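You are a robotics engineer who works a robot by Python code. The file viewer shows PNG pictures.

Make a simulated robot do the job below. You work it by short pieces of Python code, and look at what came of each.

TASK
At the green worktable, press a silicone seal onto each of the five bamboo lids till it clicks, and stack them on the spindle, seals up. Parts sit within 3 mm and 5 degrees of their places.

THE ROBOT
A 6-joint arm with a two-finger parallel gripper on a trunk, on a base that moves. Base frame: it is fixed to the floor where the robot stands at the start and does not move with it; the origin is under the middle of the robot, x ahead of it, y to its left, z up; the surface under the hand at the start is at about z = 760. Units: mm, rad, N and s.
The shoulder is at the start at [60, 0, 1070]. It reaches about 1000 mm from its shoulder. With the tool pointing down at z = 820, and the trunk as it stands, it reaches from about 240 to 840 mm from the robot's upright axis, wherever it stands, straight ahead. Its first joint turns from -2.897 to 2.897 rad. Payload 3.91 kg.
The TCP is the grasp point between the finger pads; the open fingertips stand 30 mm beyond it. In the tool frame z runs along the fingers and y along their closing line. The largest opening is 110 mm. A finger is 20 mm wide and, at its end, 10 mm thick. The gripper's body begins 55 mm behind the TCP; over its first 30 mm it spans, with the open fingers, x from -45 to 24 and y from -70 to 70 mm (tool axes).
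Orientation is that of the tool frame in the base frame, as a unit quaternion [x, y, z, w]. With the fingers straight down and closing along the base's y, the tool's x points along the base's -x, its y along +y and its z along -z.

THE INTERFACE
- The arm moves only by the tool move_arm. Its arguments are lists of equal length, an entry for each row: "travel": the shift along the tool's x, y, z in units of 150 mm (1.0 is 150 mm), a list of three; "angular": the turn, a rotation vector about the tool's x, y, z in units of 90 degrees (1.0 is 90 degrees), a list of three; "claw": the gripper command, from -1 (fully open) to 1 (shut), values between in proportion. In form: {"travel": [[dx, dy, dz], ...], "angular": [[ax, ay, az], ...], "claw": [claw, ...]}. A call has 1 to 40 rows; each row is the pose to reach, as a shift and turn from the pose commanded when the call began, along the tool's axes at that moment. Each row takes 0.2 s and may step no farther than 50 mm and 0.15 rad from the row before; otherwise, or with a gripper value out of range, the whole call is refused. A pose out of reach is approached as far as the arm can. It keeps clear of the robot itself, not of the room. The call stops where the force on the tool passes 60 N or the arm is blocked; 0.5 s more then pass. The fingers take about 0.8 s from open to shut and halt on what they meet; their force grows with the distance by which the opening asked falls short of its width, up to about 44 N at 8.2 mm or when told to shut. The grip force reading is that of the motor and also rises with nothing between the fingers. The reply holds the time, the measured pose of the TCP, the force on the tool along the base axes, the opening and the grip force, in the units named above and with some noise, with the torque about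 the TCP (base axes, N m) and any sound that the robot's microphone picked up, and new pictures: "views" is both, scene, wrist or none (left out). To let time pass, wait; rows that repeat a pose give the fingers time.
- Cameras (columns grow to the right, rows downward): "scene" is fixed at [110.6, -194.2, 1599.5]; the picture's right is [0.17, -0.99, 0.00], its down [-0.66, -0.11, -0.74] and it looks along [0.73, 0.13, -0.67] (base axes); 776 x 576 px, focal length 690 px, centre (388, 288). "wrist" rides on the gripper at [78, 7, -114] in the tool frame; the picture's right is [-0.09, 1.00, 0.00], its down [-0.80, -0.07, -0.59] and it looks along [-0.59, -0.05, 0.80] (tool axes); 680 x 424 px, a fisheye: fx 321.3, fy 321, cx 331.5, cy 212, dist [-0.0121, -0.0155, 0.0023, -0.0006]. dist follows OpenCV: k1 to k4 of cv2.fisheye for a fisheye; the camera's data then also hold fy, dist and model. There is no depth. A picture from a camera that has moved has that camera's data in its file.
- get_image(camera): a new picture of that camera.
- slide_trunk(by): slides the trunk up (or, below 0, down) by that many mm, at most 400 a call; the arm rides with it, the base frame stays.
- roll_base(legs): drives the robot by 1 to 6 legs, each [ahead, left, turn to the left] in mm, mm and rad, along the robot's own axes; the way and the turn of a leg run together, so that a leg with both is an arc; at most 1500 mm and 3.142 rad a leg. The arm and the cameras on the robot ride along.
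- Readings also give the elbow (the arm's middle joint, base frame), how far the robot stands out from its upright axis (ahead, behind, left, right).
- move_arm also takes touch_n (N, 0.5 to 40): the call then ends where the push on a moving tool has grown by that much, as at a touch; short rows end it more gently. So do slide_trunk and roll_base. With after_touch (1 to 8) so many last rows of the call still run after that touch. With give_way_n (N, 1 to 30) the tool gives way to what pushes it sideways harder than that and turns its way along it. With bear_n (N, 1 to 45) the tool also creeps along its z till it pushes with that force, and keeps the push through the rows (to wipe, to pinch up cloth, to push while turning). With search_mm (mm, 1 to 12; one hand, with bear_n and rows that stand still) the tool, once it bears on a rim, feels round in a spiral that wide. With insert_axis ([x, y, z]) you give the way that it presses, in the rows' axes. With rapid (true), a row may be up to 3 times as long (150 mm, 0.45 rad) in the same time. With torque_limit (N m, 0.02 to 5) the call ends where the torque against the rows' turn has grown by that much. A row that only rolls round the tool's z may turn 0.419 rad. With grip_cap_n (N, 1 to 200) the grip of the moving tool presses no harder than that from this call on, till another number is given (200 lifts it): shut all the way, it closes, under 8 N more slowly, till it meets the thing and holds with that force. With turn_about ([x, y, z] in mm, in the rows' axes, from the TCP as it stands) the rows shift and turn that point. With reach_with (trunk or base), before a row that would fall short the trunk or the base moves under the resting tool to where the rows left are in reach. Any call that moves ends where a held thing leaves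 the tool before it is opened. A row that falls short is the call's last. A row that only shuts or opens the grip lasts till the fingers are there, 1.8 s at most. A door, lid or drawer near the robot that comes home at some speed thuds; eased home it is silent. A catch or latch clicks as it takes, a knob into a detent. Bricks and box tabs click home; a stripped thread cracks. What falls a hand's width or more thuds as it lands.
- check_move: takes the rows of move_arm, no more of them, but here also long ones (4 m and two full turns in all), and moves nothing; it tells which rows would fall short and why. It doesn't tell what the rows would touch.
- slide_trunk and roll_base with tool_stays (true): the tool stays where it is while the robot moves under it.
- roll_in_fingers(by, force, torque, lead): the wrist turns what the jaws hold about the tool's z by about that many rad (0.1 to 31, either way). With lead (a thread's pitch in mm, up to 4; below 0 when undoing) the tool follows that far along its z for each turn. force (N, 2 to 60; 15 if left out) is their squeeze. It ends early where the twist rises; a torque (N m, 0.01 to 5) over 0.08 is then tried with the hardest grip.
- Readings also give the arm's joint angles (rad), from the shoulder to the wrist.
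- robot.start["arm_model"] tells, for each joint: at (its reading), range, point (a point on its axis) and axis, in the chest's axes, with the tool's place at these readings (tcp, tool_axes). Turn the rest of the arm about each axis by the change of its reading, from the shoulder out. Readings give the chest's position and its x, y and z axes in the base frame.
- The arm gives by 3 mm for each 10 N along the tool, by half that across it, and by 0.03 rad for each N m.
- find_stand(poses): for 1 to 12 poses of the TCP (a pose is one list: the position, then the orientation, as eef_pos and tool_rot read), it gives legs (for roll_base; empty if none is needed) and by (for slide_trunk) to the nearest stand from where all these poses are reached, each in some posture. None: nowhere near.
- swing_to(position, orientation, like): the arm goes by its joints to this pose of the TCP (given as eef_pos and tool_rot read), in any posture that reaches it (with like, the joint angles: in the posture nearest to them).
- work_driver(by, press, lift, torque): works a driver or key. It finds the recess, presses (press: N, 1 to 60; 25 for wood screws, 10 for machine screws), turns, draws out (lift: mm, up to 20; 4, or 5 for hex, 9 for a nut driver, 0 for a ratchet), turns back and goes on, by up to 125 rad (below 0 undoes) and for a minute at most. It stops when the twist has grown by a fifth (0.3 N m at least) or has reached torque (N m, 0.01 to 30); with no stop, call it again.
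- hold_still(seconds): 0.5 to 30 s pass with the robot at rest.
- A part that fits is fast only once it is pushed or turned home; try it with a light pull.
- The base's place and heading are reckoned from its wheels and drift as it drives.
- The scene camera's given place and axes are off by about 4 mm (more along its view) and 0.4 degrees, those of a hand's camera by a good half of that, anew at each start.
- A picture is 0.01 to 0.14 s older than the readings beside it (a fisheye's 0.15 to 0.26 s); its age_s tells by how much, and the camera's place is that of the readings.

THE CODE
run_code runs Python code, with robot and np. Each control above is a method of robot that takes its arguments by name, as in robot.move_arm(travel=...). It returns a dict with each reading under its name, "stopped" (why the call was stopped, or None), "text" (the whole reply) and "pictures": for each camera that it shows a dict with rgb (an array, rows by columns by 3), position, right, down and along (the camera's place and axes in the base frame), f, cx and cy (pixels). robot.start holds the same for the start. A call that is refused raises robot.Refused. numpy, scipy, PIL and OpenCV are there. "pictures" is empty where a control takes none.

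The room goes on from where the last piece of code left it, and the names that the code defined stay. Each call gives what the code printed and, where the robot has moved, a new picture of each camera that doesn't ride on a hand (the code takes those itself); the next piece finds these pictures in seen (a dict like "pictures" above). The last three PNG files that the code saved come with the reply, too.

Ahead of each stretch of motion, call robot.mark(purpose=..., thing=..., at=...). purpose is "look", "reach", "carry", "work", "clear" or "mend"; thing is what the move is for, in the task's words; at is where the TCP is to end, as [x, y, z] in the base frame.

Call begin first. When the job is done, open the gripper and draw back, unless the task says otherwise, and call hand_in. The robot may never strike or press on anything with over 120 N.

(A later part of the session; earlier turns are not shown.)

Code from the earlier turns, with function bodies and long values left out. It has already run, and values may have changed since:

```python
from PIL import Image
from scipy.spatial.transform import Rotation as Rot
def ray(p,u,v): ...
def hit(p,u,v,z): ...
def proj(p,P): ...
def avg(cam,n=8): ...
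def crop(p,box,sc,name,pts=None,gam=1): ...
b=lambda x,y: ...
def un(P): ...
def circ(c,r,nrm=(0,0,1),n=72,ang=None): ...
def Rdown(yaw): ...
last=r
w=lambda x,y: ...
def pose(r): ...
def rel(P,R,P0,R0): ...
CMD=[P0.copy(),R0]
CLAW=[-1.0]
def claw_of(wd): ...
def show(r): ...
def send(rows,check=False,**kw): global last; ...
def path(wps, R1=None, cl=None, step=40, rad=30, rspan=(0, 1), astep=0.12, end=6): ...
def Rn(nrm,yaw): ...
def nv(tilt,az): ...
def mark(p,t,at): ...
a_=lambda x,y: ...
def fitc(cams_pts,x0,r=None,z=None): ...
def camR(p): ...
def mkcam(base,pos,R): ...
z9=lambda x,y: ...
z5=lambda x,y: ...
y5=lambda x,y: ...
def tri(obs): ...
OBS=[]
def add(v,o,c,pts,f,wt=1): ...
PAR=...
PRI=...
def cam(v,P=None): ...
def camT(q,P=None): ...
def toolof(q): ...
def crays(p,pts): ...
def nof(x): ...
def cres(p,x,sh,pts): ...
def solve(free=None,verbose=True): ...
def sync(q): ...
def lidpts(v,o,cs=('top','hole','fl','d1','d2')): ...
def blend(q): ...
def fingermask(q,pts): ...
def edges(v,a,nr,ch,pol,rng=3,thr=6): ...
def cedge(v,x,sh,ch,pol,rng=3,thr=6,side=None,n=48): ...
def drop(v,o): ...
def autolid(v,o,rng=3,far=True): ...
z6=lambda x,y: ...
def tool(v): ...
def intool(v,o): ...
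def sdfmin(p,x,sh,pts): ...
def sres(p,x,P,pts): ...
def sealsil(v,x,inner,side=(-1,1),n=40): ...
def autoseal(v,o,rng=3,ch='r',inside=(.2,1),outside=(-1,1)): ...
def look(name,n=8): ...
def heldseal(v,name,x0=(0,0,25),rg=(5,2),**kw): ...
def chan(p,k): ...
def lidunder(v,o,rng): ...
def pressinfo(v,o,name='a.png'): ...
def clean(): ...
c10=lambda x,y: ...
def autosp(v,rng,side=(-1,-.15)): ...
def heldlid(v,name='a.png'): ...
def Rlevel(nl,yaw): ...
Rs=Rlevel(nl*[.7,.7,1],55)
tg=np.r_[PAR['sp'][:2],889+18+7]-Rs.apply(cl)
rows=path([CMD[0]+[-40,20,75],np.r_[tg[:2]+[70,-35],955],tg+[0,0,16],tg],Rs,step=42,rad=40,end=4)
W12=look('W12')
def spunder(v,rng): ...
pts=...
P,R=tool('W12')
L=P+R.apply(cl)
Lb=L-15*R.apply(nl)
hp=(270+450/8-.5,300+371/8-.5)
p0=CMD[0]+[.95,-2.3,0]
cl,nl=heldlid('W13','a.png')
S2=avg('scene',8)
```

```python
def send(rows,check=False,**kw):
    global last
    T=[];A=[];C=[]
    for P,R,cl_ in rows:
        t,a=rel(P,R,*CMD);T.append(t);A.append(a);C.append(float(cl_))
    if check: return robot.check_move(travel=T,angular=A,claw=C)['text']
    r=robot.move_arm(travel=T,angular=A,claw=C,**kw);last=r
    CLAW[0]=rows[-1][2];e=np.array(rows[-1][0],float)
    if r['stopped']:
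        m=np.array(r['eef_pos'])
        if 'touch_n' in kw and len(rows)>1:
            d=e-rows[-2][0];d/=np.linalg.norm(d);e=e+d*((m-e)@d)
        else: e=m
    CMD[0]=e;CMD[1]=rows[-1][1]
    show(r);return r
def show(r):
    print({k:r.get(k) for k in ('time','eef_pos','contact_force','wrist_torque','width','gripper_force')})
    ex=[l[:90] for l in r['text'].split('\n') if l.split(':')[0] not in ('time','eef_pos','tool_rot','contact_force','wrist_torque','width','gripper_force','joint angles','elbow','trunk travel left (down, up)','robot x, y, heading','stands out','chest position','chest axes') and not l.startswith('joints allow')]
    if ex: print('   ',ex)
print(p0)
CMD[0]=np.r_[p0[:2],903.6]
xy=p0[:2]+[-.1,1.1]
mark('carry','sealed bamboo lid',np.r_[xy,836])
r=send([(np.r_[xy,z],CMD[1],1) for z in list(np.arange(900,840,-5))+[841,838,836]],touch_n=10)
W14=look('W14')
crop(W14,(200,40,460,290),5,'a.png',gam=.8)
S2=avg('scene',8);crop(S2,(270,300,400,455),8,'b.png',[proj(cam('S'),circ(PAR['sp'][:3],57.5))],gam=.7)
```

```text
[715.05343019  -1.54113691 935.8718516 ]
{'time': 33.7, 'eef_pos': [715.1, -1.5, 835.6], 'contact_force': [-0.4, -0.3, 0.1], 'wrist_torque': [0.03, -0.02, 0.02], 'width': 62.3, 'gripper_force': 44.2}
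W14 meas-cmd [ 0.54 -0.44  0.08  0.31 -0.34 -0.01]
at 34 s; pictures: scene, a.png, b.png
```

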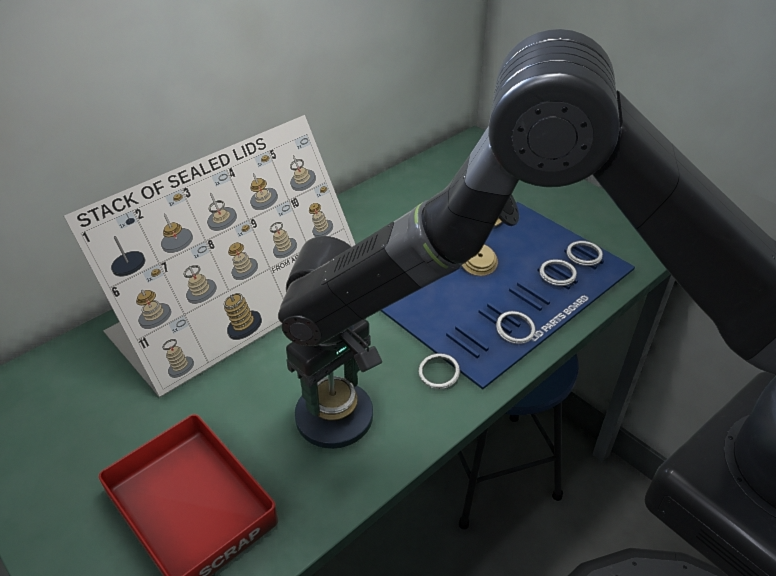

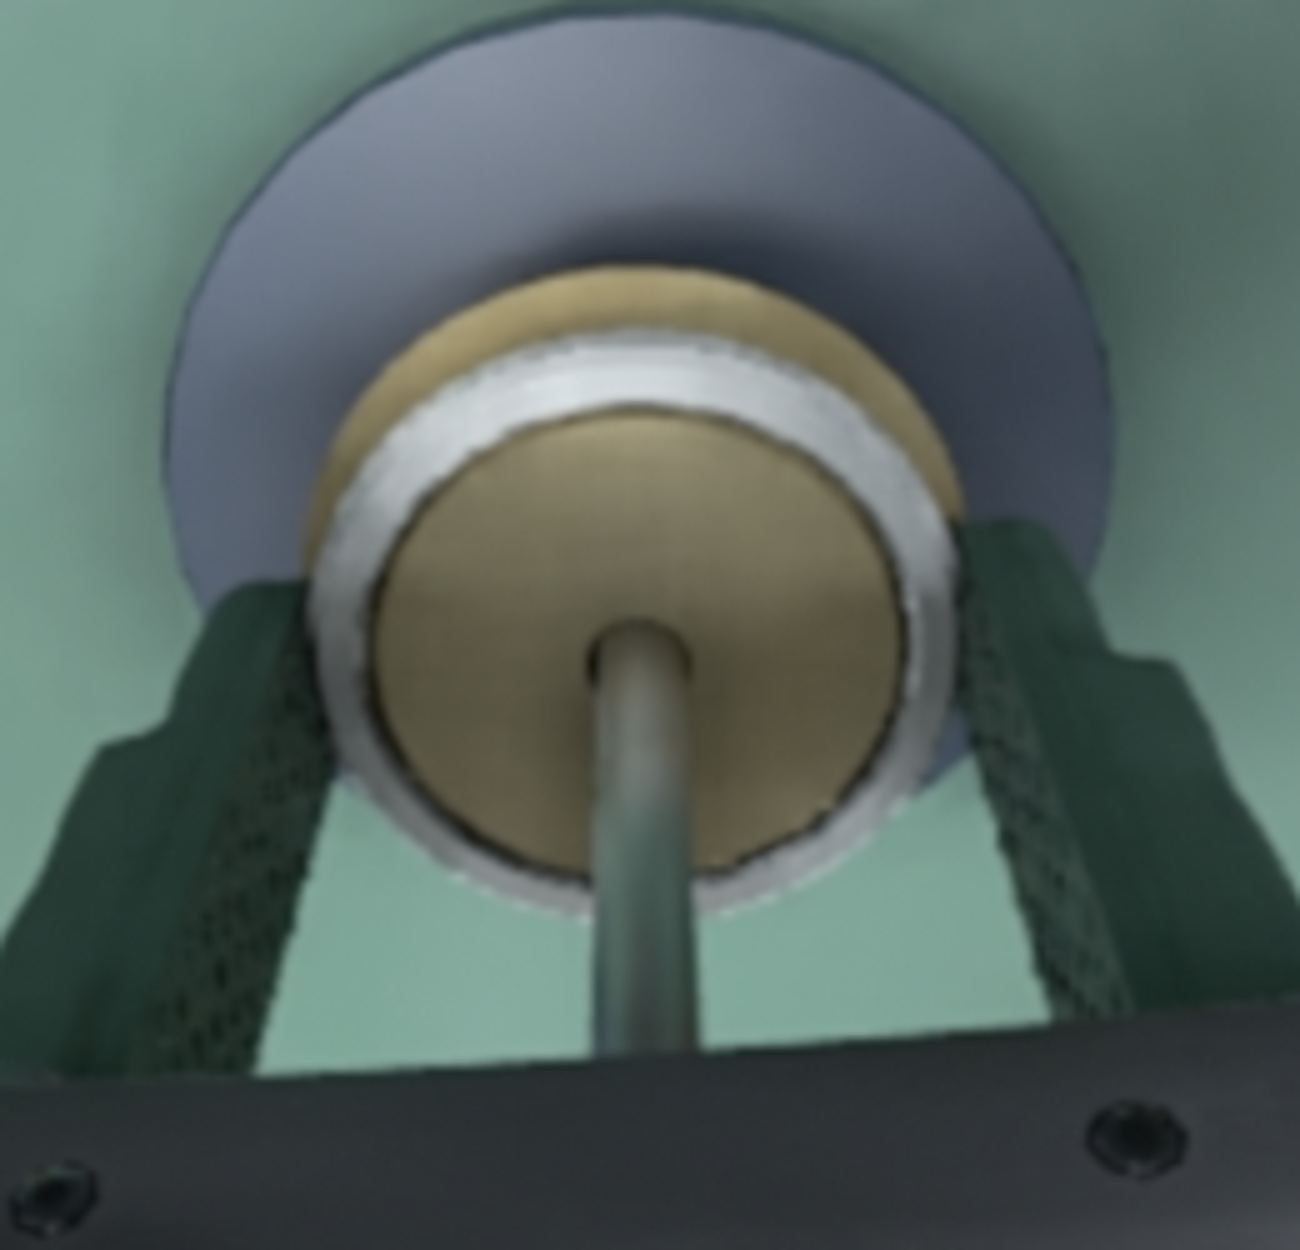

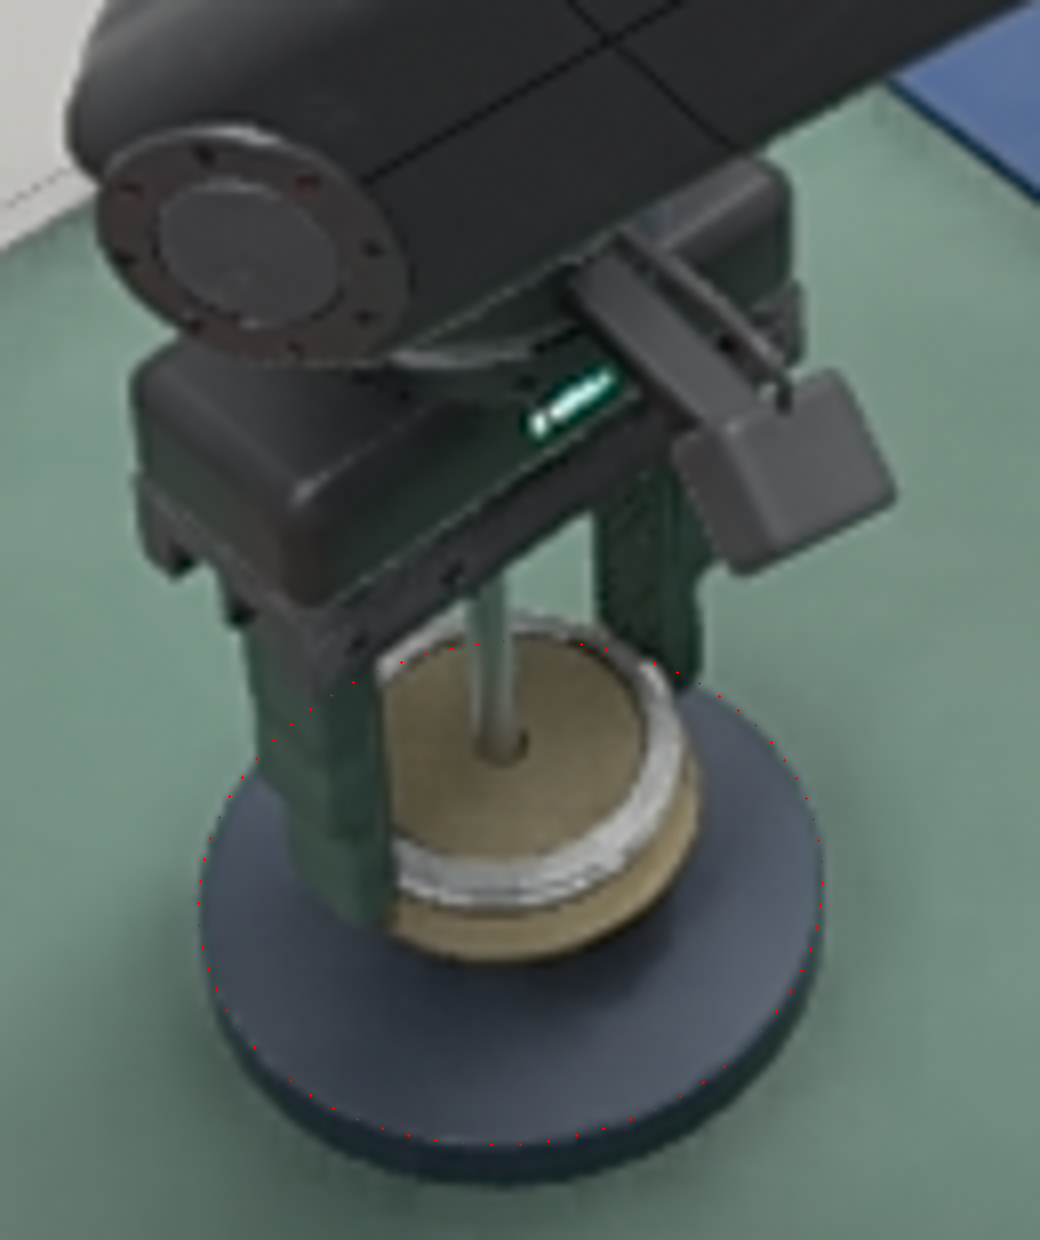

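```python
mark('clear','sealed bamboo lid',CMD[0])
r=send([(CMD[0],CMD[1],claw_of(76))])
W15=look('W15');clean();PAR['W15']=np.zeros(6)
def stacked(v,o,z):
    PAR[o]=np.r_[PAR['sp'][:2],z,0,0]
    for rg in(5,2): ps=autoseal(v,o,rg,ch='m');solve([o],[o] if rg==2 else [])
    return ps
for rg in(5,2): pts=spunder('W15',rg)+autoseal('W15','s1',rg);solve(['W15'],[])
ps=stacked('W15','t1',791)
crop(W15,(200,20,460,270),5,'a.png',pts+ps,gam=.8)
```

```text
{'time': 34.4, 'eef_pos': [715.2, -1.4, 835.7], 'contact_force': [0.3, -0.3, -0.5], 'wrist_torque': [0.03, -0.01, 0.03], 'width': 76.3, 'gripper_force': 0.1}
    ['mean force: [-0.19, 0.22, -0.27]']
W15 meas-cmd [ 0.23 -0.46  0.28  0.18  0.1  -0.1 ]
rms 1.76
rms 0.7
rms 1.09
rms 0.98
t1 [ 7.132e+02 -7.000e-01  7.918e+02] tilt 3.4 az 149 sd [0.1 0.1 0.4] [0.6 0.5]
at 34 s; pictures: scene, a.png
```

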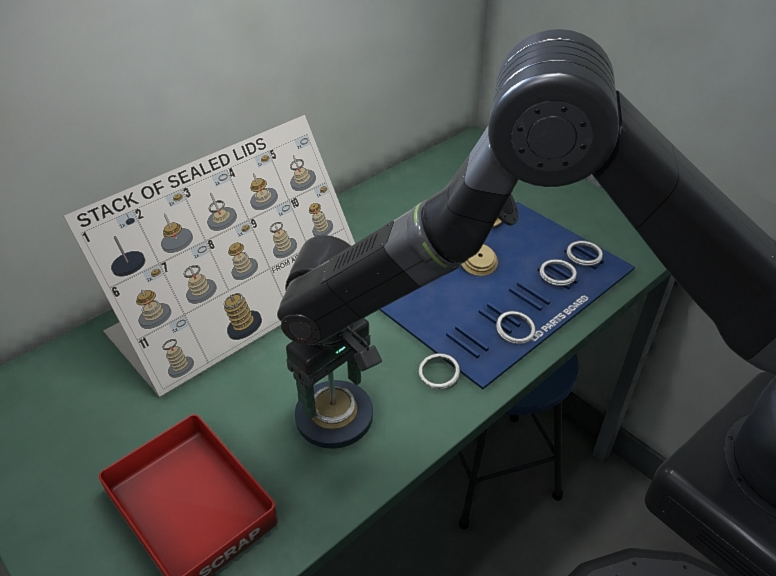

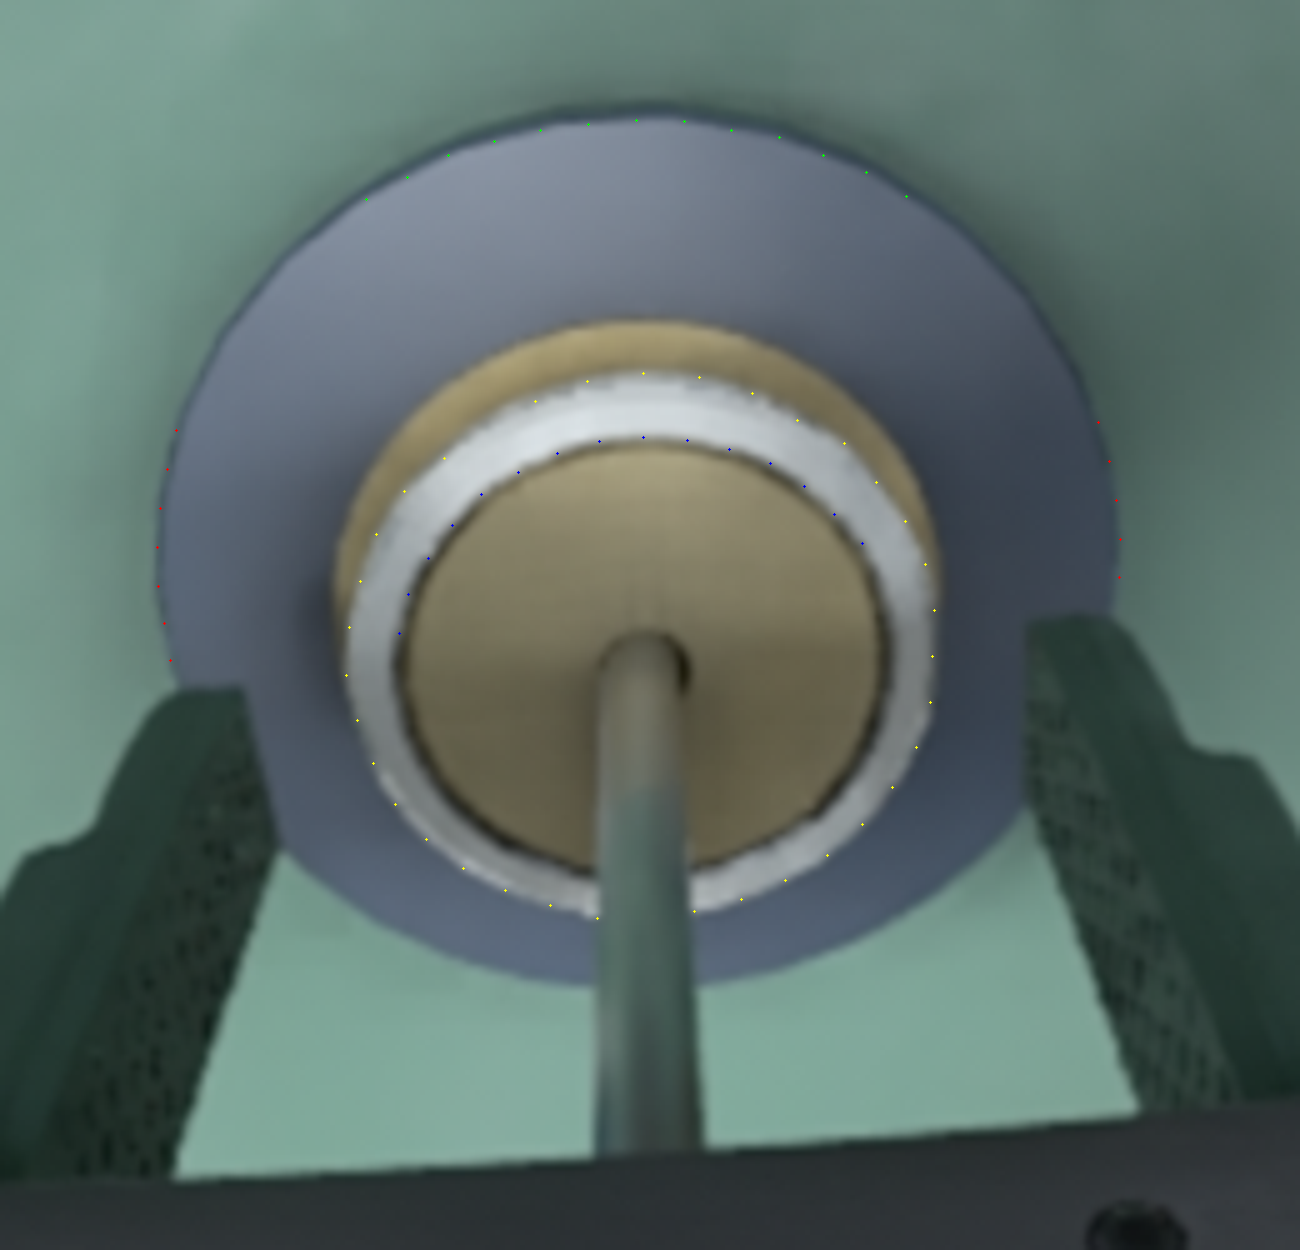

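```python
OBS[:]=[x for x in OBS if x[1]!='t1'];PAR.pop('t1')
solve(verbose=['sp','s1','s2','B','M','W15'])
ns=nof(PAR['s1']);g=PAR['s1'][:3]+29.5*ns
mark('reach','silicone seal',g)
rows=path([np.r_[CMD[0][:2],950],np.r_[g[:2]+[-25,28],915],g+45*ns,g],Rn(ns,5),claw_of(76),step=42,rad=30,end=4,rspan=(.3,.85))
print(len(rows),[(x[0]-CMD[0]).round(0).tolist() for x in rows[:8]]);r=send(rows)
def atseal(v,o,others=(),name='a.png'):
    q=look(v)
    for rg in(6,2):
        pts=autoseal(v,o,rg)
        for k in others: pts+=autoseal(v,k,rg) if k[0]=='s' else autolid(v,k,rg,False)
        solve([v],[])
    ps=heldseal(v,'h',intool(v,o)[0],rg=(2,));OBS[:]=[x for x in OBS if x[1]!='h'];PAR.pop('h')
    c,n=intool(v,o);print('map: seal in tool',c.round(2),np.degrees(n[:2]).round(1),'tool-cmd',(tool(v)[0]-CMD[0]).round(1))
    crop(q,(100,0,560,260),3,name,pts,gam=.8);return c
c=atseal('W16','s1',['s2'])
```

```text
rms 0.59
M [1.9 0.9 1.9] [0.12 0.08 0.12]
B [1051.4  -80.9  784.5] tilt 0.3 az -168 sd [0.8 0.6 1. ] [0.3 0.2]
s1 [ 823.5 -143.8  768. ] tilt 8.3 az 140 sd [0.6 0.5 1. ] [0.4 0.4]
s2 [ 933.6 -257.5  775.6] tilt 9.1 az -124 sd [0.6 0.5 1. ] [0.3 0.3]
sp [ 7.142e+02 -4.000e-01  7.757e+02] tilt 0.2 az 46 sd [0.6 0.7 1.1] [0.2 0.2]
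W15 [-0.1  0.4 -0.1] [-0.08 -0.09  0.2 ]
18 [[0.0, 0.0, 4.0], [0.0, 0.0, 12.0], [0.0, 0.0, 30.0], [0.0, 0.0, 56.0], [0.0, 0.0, 82.0], [5.0, -7.0, 105.0], [20.0, -27.0, 105.0], [34.0, -48.0, 99.0]]
{'time': 38.3, 'eef_pos': [819.4, -143.8, 797.4], 'contact_force': [0.4, 0.4, 0.0], 'wrist_torque': [0.05, 0.02, -0.03], 'width': 76.3, 'gripper_force': 0.1}
W16 meas-cmd [ 0.18 -2.16  0.88  0.31 -0.04  0.15]
rms 0.66
rms 0.77
rms 0.67
seal in tool [ 0.21  1.93 32.59] lean [-0.1  0.2]
map: seal in tool [ 0.28  1.94 32.44] [-0.1  0.3] tool-cmd [ 0.1 -1.8  3.1]
at 38 s; pictures: scene, a.png
```

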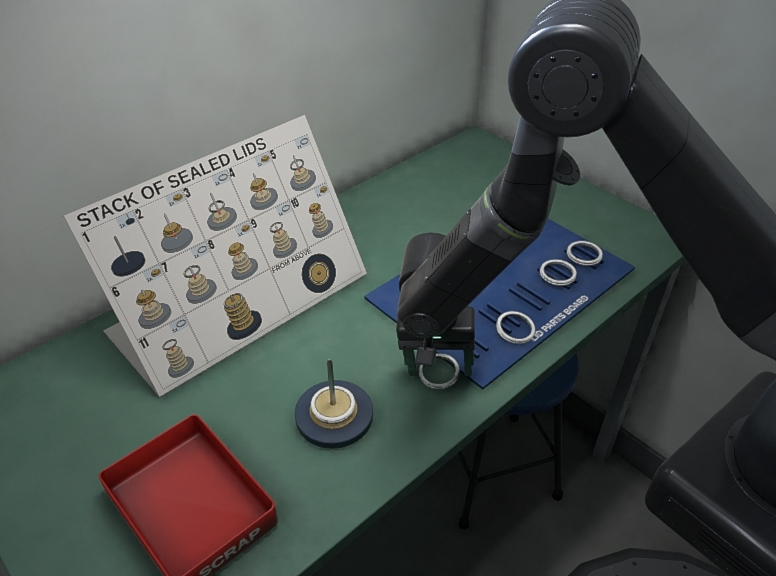

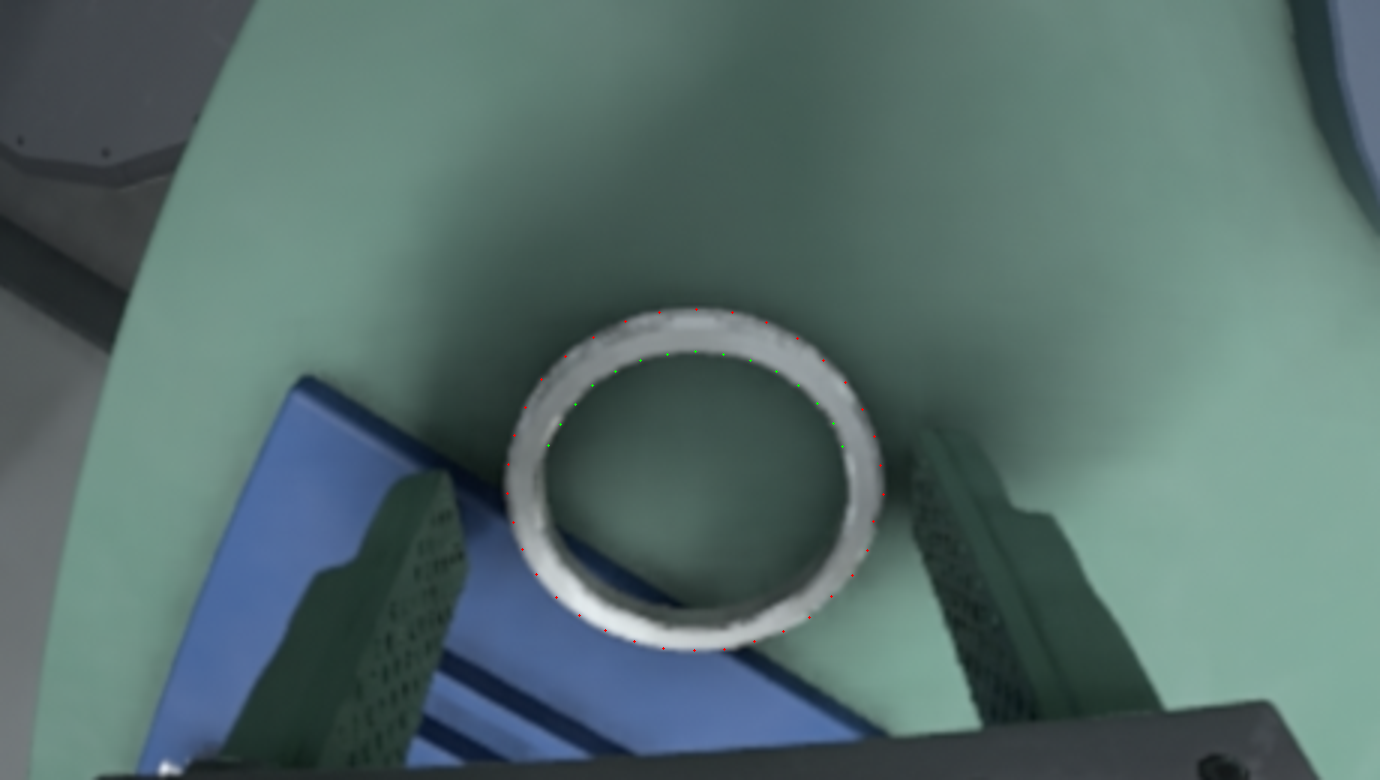

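```python
g=CMD[0]+CMD[1].apply([.2,1.8,5.2])
mark('reach','silicone seal',g)
r=send([(g-CMD[1].apply([0,0,2]),CMD[1],claw_of(70)),(g,CMD[1],claw_of(70)),(g,CMD[1],1)])
W17=look('W17');pts=heldseal('W17','h',(0,0,27));c,n=intool('W17','h')
crop(W17,(240,70,420,250),6,'a.png',pts,gam=.8)
```

```text
{'time': 39.6, 'eef_pos': [820.5, -140.5, 794.7], 'contact_force': [-1.6, 0.0, 6.0], 'wrist_torque': [0.24, 0.11, 0.05], 'width': 62.1, 'gripper_force': 43.5}
W17 meas-cmd [ 0.36 -0.55  3.15  0.39  0.23  0.4 ]
rms 0.96
rms 0.67
seal in tool [-0.14  0.25 25.37] lean [ 2.6 -1.8]
at 40 s; pictures: scene, a.png
```

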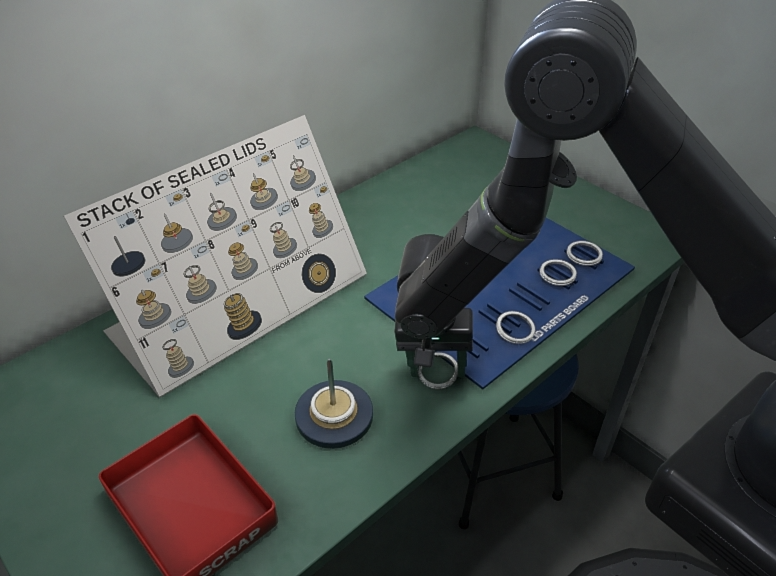

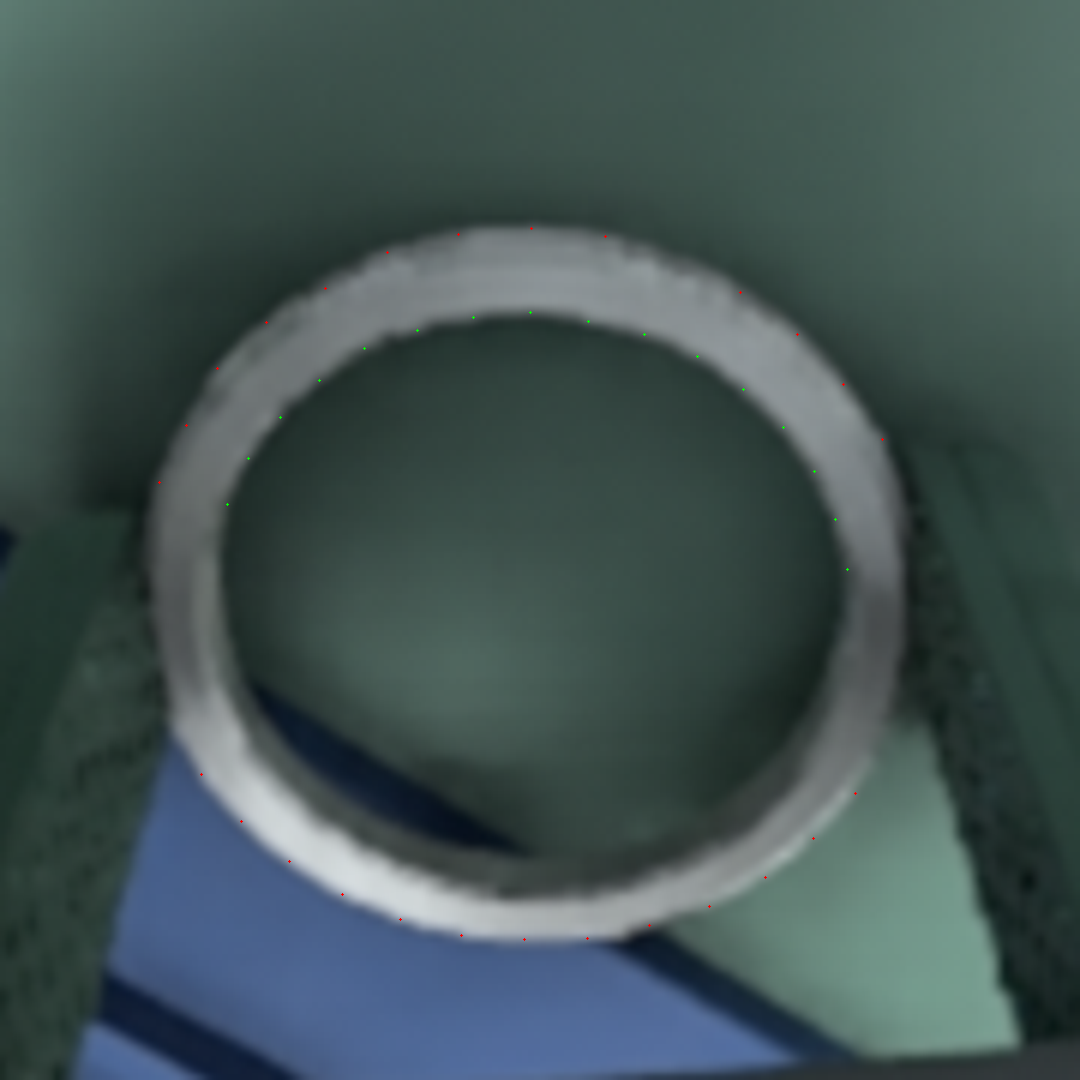

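```python
def toLid(o,c,n,yaw,v,h=845):
    Rp=Rlevel(n*[.7,.7,1],yaw);tg=PAR[o][:3]+[0,0,9]-Rp.apply(c)
    mark('carry','silicone seal',tg)
    up=CMD[0]+CMD[1].apply([0,0,-(h-CMD[0][2])])
    send(path([up,np.r_[tg[:2],h],tg],Rp,step=38,rad=18,end=4,rspan=(.15,.8)))
    return pressinfo(v,o)
def pressinfo(v,o,name='a.png'):
    clean();q=look(v)
    PAR['l']=PAR[o].copy();PRI['l']=(np.r_[PAR[o][:3],0,0],np.r_[99,99,.7,.006,.006])
    for rg in(6,2): pl=lidunder(v,'l',rg);solve(['l'],[])
    ps=heldseal(v,'h',ch='m')
    cl=intool(v,'l')[0];cs,ns=intool(v,'h');d=PAR['l'][:3]-PAR['h'][:3]
    print('lid in tool',cl.round(2),'lid',PAR['l'][:3].round(1),'lid-seal (base)',d.round(2),'seal lean (base)',np.degrees(PAR['h'][3:]).round(1))
    crop(q,(240,70,420,250),6,name,pl+ps,gam=.8);return d
d=toLid('B',c,n,45,'W18')
```

```text
{'time': 43.5, 'eef_pos': [1052.2, -81.1, 820.3], 'contact_force': [-0.3, -0.3, -0.9], 'wrist_torque': [-0.03, -0.01, 0.0], 'width': 62.1, 'gripper_force': 44.1}
W18 meas-cmd [ 0.61 -0.77  0.94  0.13  0.04  0.22]
rms 1.16
rms 0.47
rms 0.52
rms 0.57
seal in tool [-0.21  0.2  25.7 ] lean [ 3.1 -2. ]
lid in tool [-1.49  1.36 35.55] lid [1052.   -80.2  784.2] lid-seal (base) [-0.    1.37 -9.91] seal lean (base) [-0.3 -1.6]
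at 44 s; pictures: scene, a.png
```

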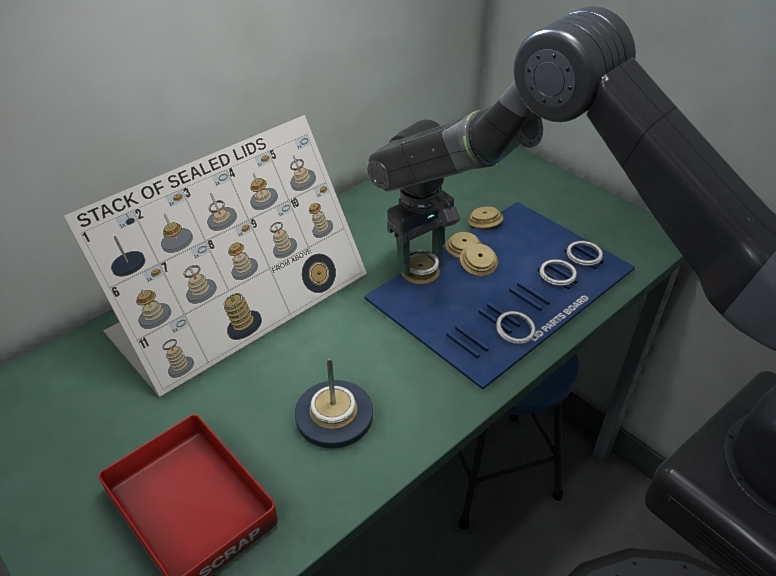

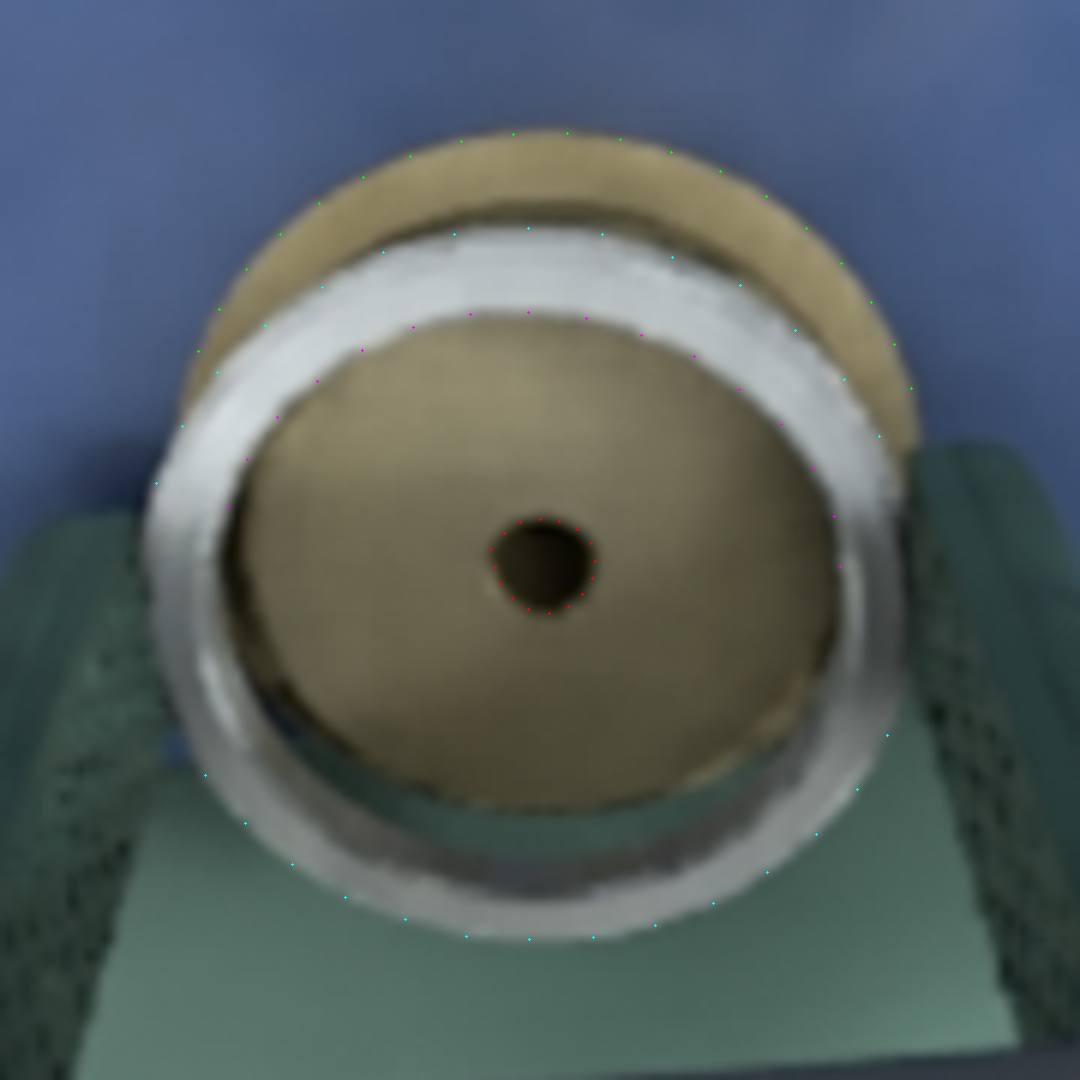

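```python
def press(d,lean,touch=8):
    bias=CMD[1].apply([-.5,-.1,0]);cs=CMD[0]+CMD[1].apply([0,0,25])+np.r_[(d-bias)[:2],0]
    R=Rot.from_rotvec(np.cross(np.r_[lean*.6,1],[0,0,1]))*CMD[1];p0=cs-R.apply([0,0,25]);dz=-d[2]
    mark('work','silicone seal',p0-[0,0,dz+1.5])
    return send([(p0-[0,0,k],R,1) for k in np.linspace(2,dz+7,10)],touch_n=touch)
r=press(d,PAR['h'][3:])
d=pressinfo('W19','B')
```

```text
{'time': 45.3, 'eef_pos': [1050.8, -77.7, 814.8], 'contact_force': [0.2, 0.4, -0.6], 'wrist_torque': [0.02, -0.03, 0.02], 'width': 62.1, 'gripper_force': 44.1}
    ['stopped in row 6: the force on the tool changed by as much as was asked; the commanded pos']
W19 meas-cmd [ 0.1   0.75 -0.45  0.13 -0.3   0.15]
rms 0.92
rms 1.1
rms 0.68
rms 0.66
seal in tool [-0.3   0.12 25.84] lean [ 2.7 -2. ]
lid in tool [-1.21 -0.21 27.88] lid [1052.2  -78.7  786.5] lid-seal (base) [ 0.87  0.31 -2.06] seal lean (base) [-0.1 -0.4]
at 45 s; pictures: scene, a.png
```

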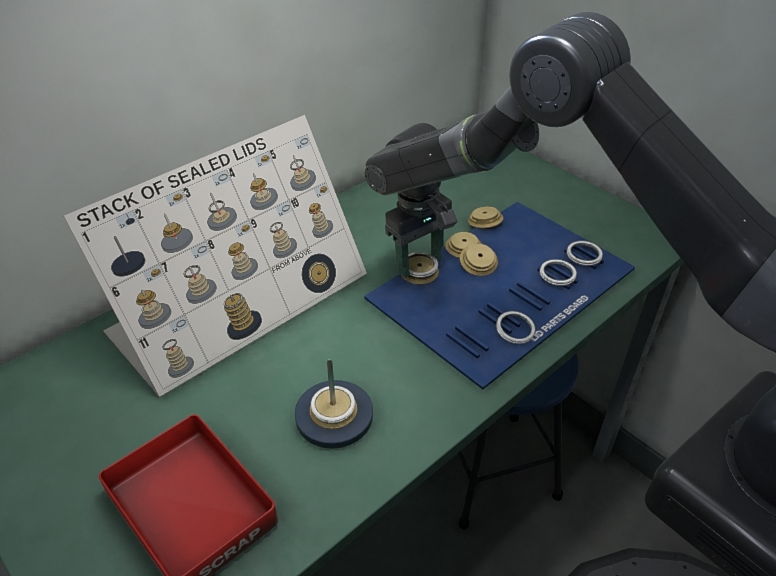

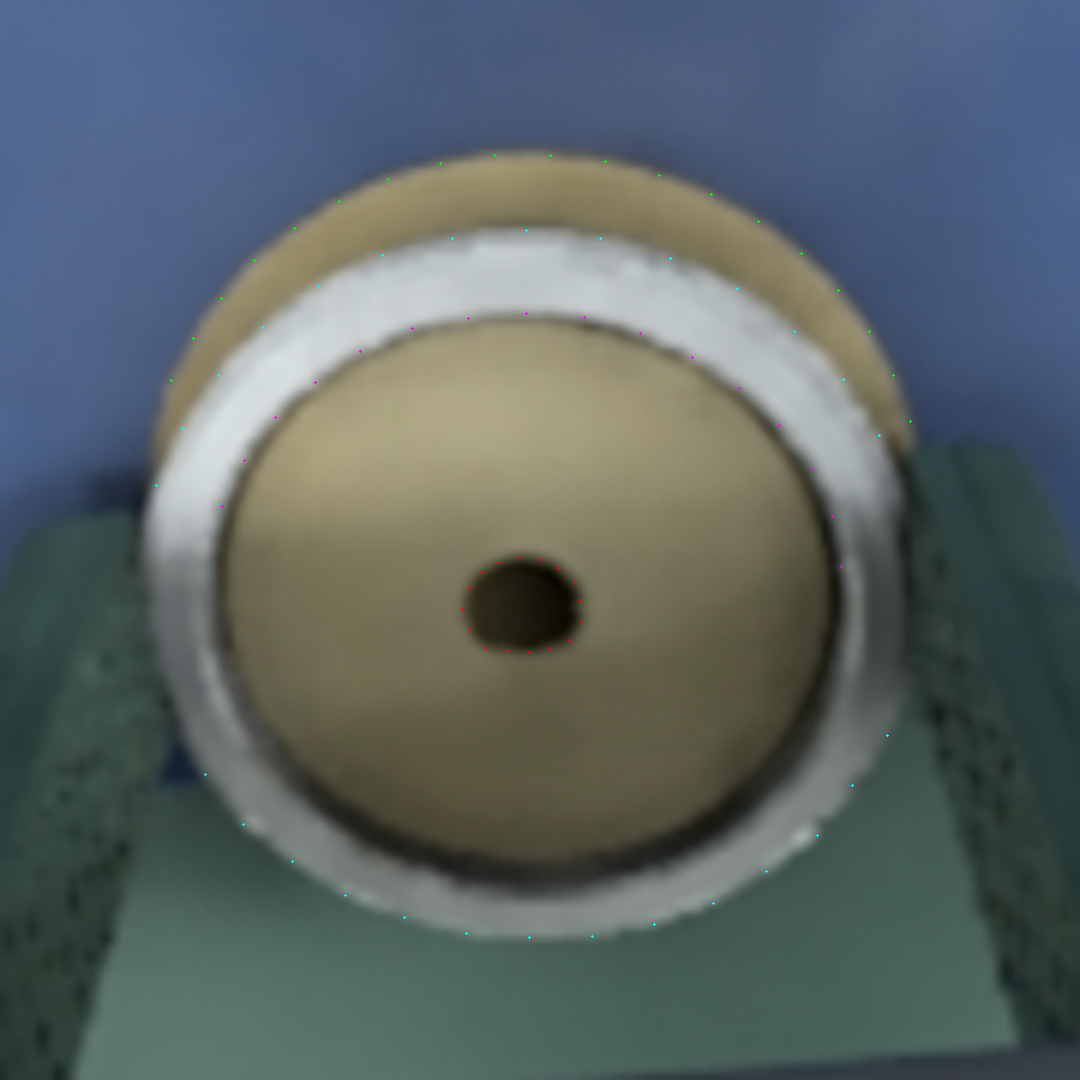

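```python
p0=CMD[0].copy()
mark('work','silicone seal',p0-[0,0,4.5])
r=send([(p0-[0,0,k],CMD[1],1) for k in np.arange(1.5,12.1,1.5)],touch_n=20)
d=pressinfo('W20','B')
```

```text
{'time': 47.0, 'eef_pos': [1049.9, -78.9, 808.6], 'contact_force': [-3.2, -2.2, 15.4], 'wrist_torque': [-0.14, -0.05, -0.04], 'width': 62.1, 'gripper_force': 43.0}
    ['heard: snap']
W20 meas-cmd [-1.05  0.87  5.9   0.15 -0.31  0.18]
rms 2.72
rms 0.44
rms 0.72
rms 0.7
seal in tool [-0.16  0.15 25.62] lean [ 2.3 -1.5]
lid in tool [-6.5e-01 -1.0e-02  2.4e+01] lid [1050.6  -78.6  784.7] lid-seal (base) [0.48 0.32 1.6 ] seal lean (base) [-0.2  0.3]
at 47 s; pictures: scene, a.png
```

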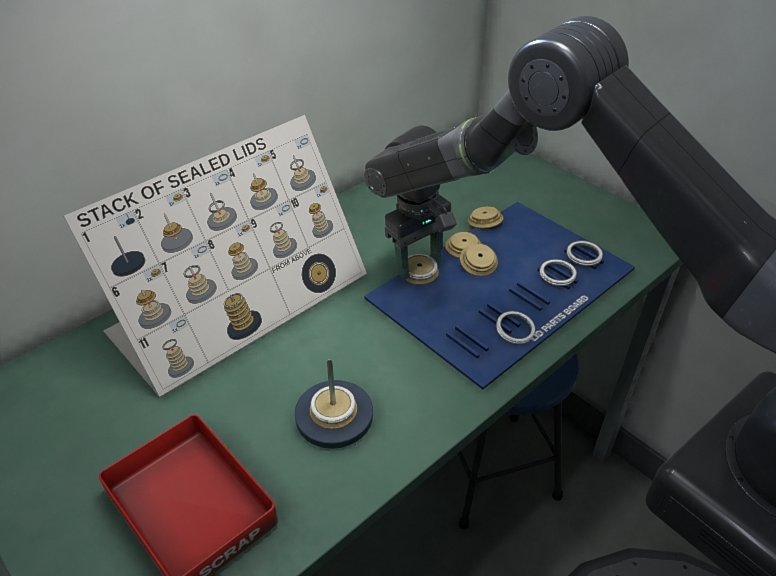

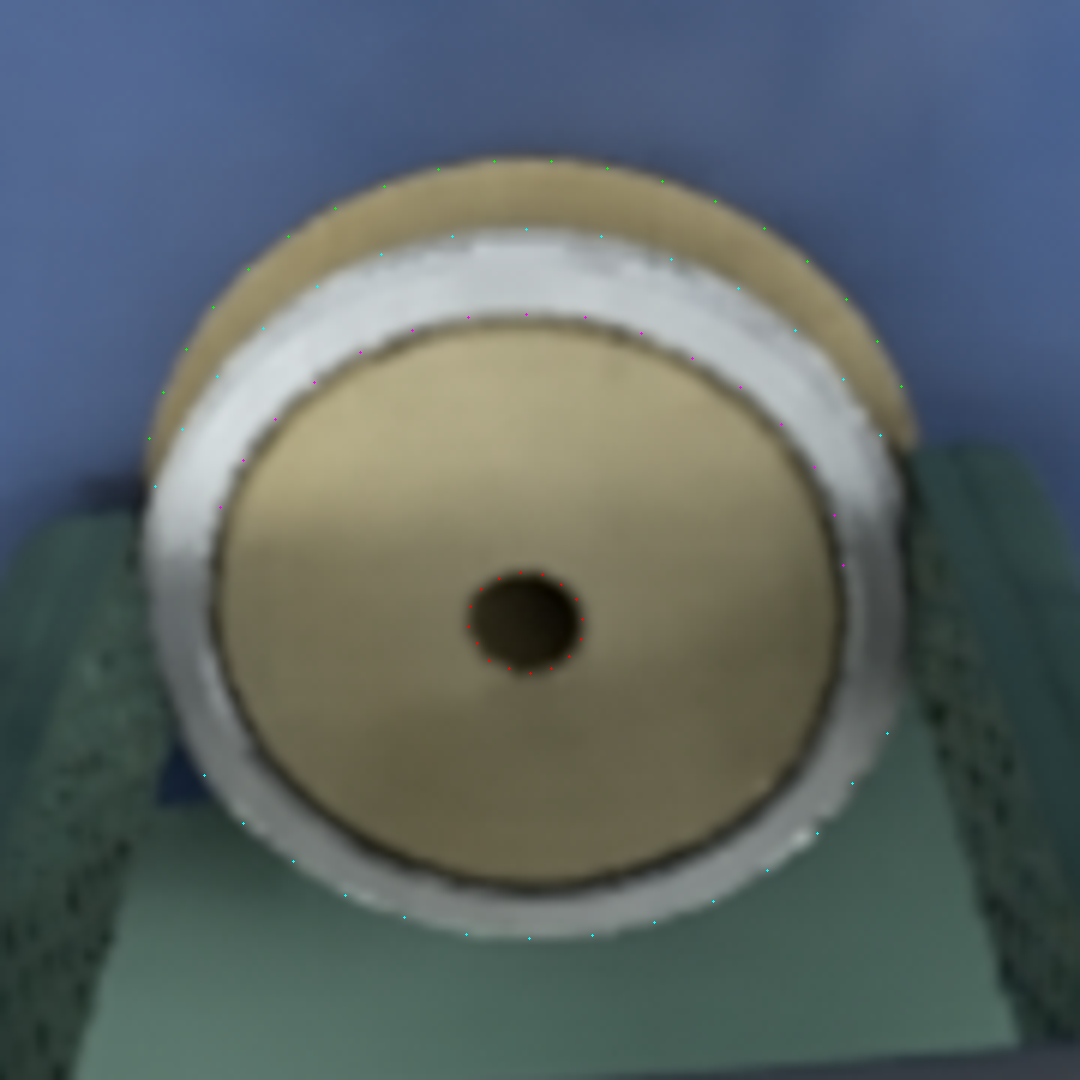

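```python
def pull(v):
    up=np.r_[CMD[0][:2],834]
    mark('work','silicone seal',up);send(path([up],step=15,end=4))
    look(v);cl,nl=heldlid(v,None);assert 18<cl[2]<28
    return cl,nl
def toSpindle(cl,nl,v,via=None):
    Rs=Rlevel(nl*[.9,.9,1],55)
    tg=np.r_[PAR['sp'][:2]+[-.3,-1.0],889+18+7]-Rs.apply(cl)
    mark('carry','sealed bamboo lid',tg)
    dr=(tg-CMD[0])[:2];dr/=np.linalg.norm(dr)
    rows=path([np.r_[CMD[0][:2]+35*dr,905],np.r_[tg[:2]-78*dr,957],tg+[0,0,16],tg],Rs,step=42,rad=40,end=4)
    send(rows);q=look(v);cl,nl=heldlid(v,None);clean();PAR[v]=np.zeros(6)
    for rg in(5,2): pts=spunder(v,rg);solve([v],[])
    P,R=tool(v);L=P+R.apply(cl);Lb=L-15*R.apply(nl);need=(PAR['sp'][:3]-Lb)[:2]
    drop(v,'sp')
    S2=avg('scene',8);e=proj(cam('S'),L)[0];u0,v0=np.round(e).astype(int);I=S2['rgb'][v0-6:v0+7,u0-6:u0+7,0];wg=np.clip(np.median(I)*.75-I,0,None)
    yy,xx=np.mgrid[v0-6:v0+7,u0-6:u0+7];hp=((wg*xx).sum()/wg.sum(),(wg*yy).sum()/wg.sum())
    lat=np.array([.31,-.95,0]);print('lid top',L.round(1),'need',need.round(1),'lateral wrist %.1f scene %.1f'%(need@lat[:2],(hit(cam('S'),*c10(492,137),889)-hit(cam('S'),*hp,L[2]))@lat),'lean',np.degrees(R.apply(nl)[:2]).round(1))
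    Image.fromarray(np.hstack([crop(q,(230,0,430,240),4,None,pts,gam=.8),crop(S2,(270,295,400,455),6,None,[proj(cam('S'),circ(PAR['sp'][:3],57.5)),[hp]],gam=.7)])).save('a.png')
    return need
cl,nl=pull('W21')
need=toSpindle(cl,nl,'W22')
```

```text
{'time': 48.3, 'eef_pos': [1050.2, -78.4, 833.0], 'contact_force': [-0.2, -0.4, -0.1], 'wrist_torque': [0.0, 0.01, 0.02], 'width': 62.1, 'gripper_force': 44.4}
W21 meas-cmd [-0.56  0.91 -1.52  0.13 -0.27  0.21]
rms 0.84
rms 0.84
seal in tool [-0.25  0.15 25.77] lean [ 2.6 -1.9]
rms 0.41
rms 0.39
lid in tool [-0.43  0.03 23.62] lean [ 3.  -1.9] lid-seal [-0.18 -0.12 -2.15]
{'time': 51.7, 'eef_pos': [711.7, -0.9, 936.8], 'contact_force': [-0.7, -1.1, -0.3], 'wrist_torque': [0.01, 0.01, 0.01], 'width': 62.1, 'gripper_force': 43.7}
W22 meas-cmd [-2.06 -0.11 -0.83  0.39 -0.11 -0.09]
rms 1.71
rms 0.85
seal in tool [-0.41  0.21 25.6 ] lean [ 3.6 -1.3]
rms 2.67
rms 0.77
lid in tool [-0.6   0.04 23.48] lean [ 3.4 -1.6] lid-seal [-0.19 -0.17 -2.11]
rms 0.6
rms 0.59
lid top [ 7.114e+02 -7.000e-01  9.128e+02] need [ 2.7 -0. ] lateral wrist 0.9 scene 0.5 lean [-0.6 -1. ]
at 52 s; pictures: scene, a.png
```

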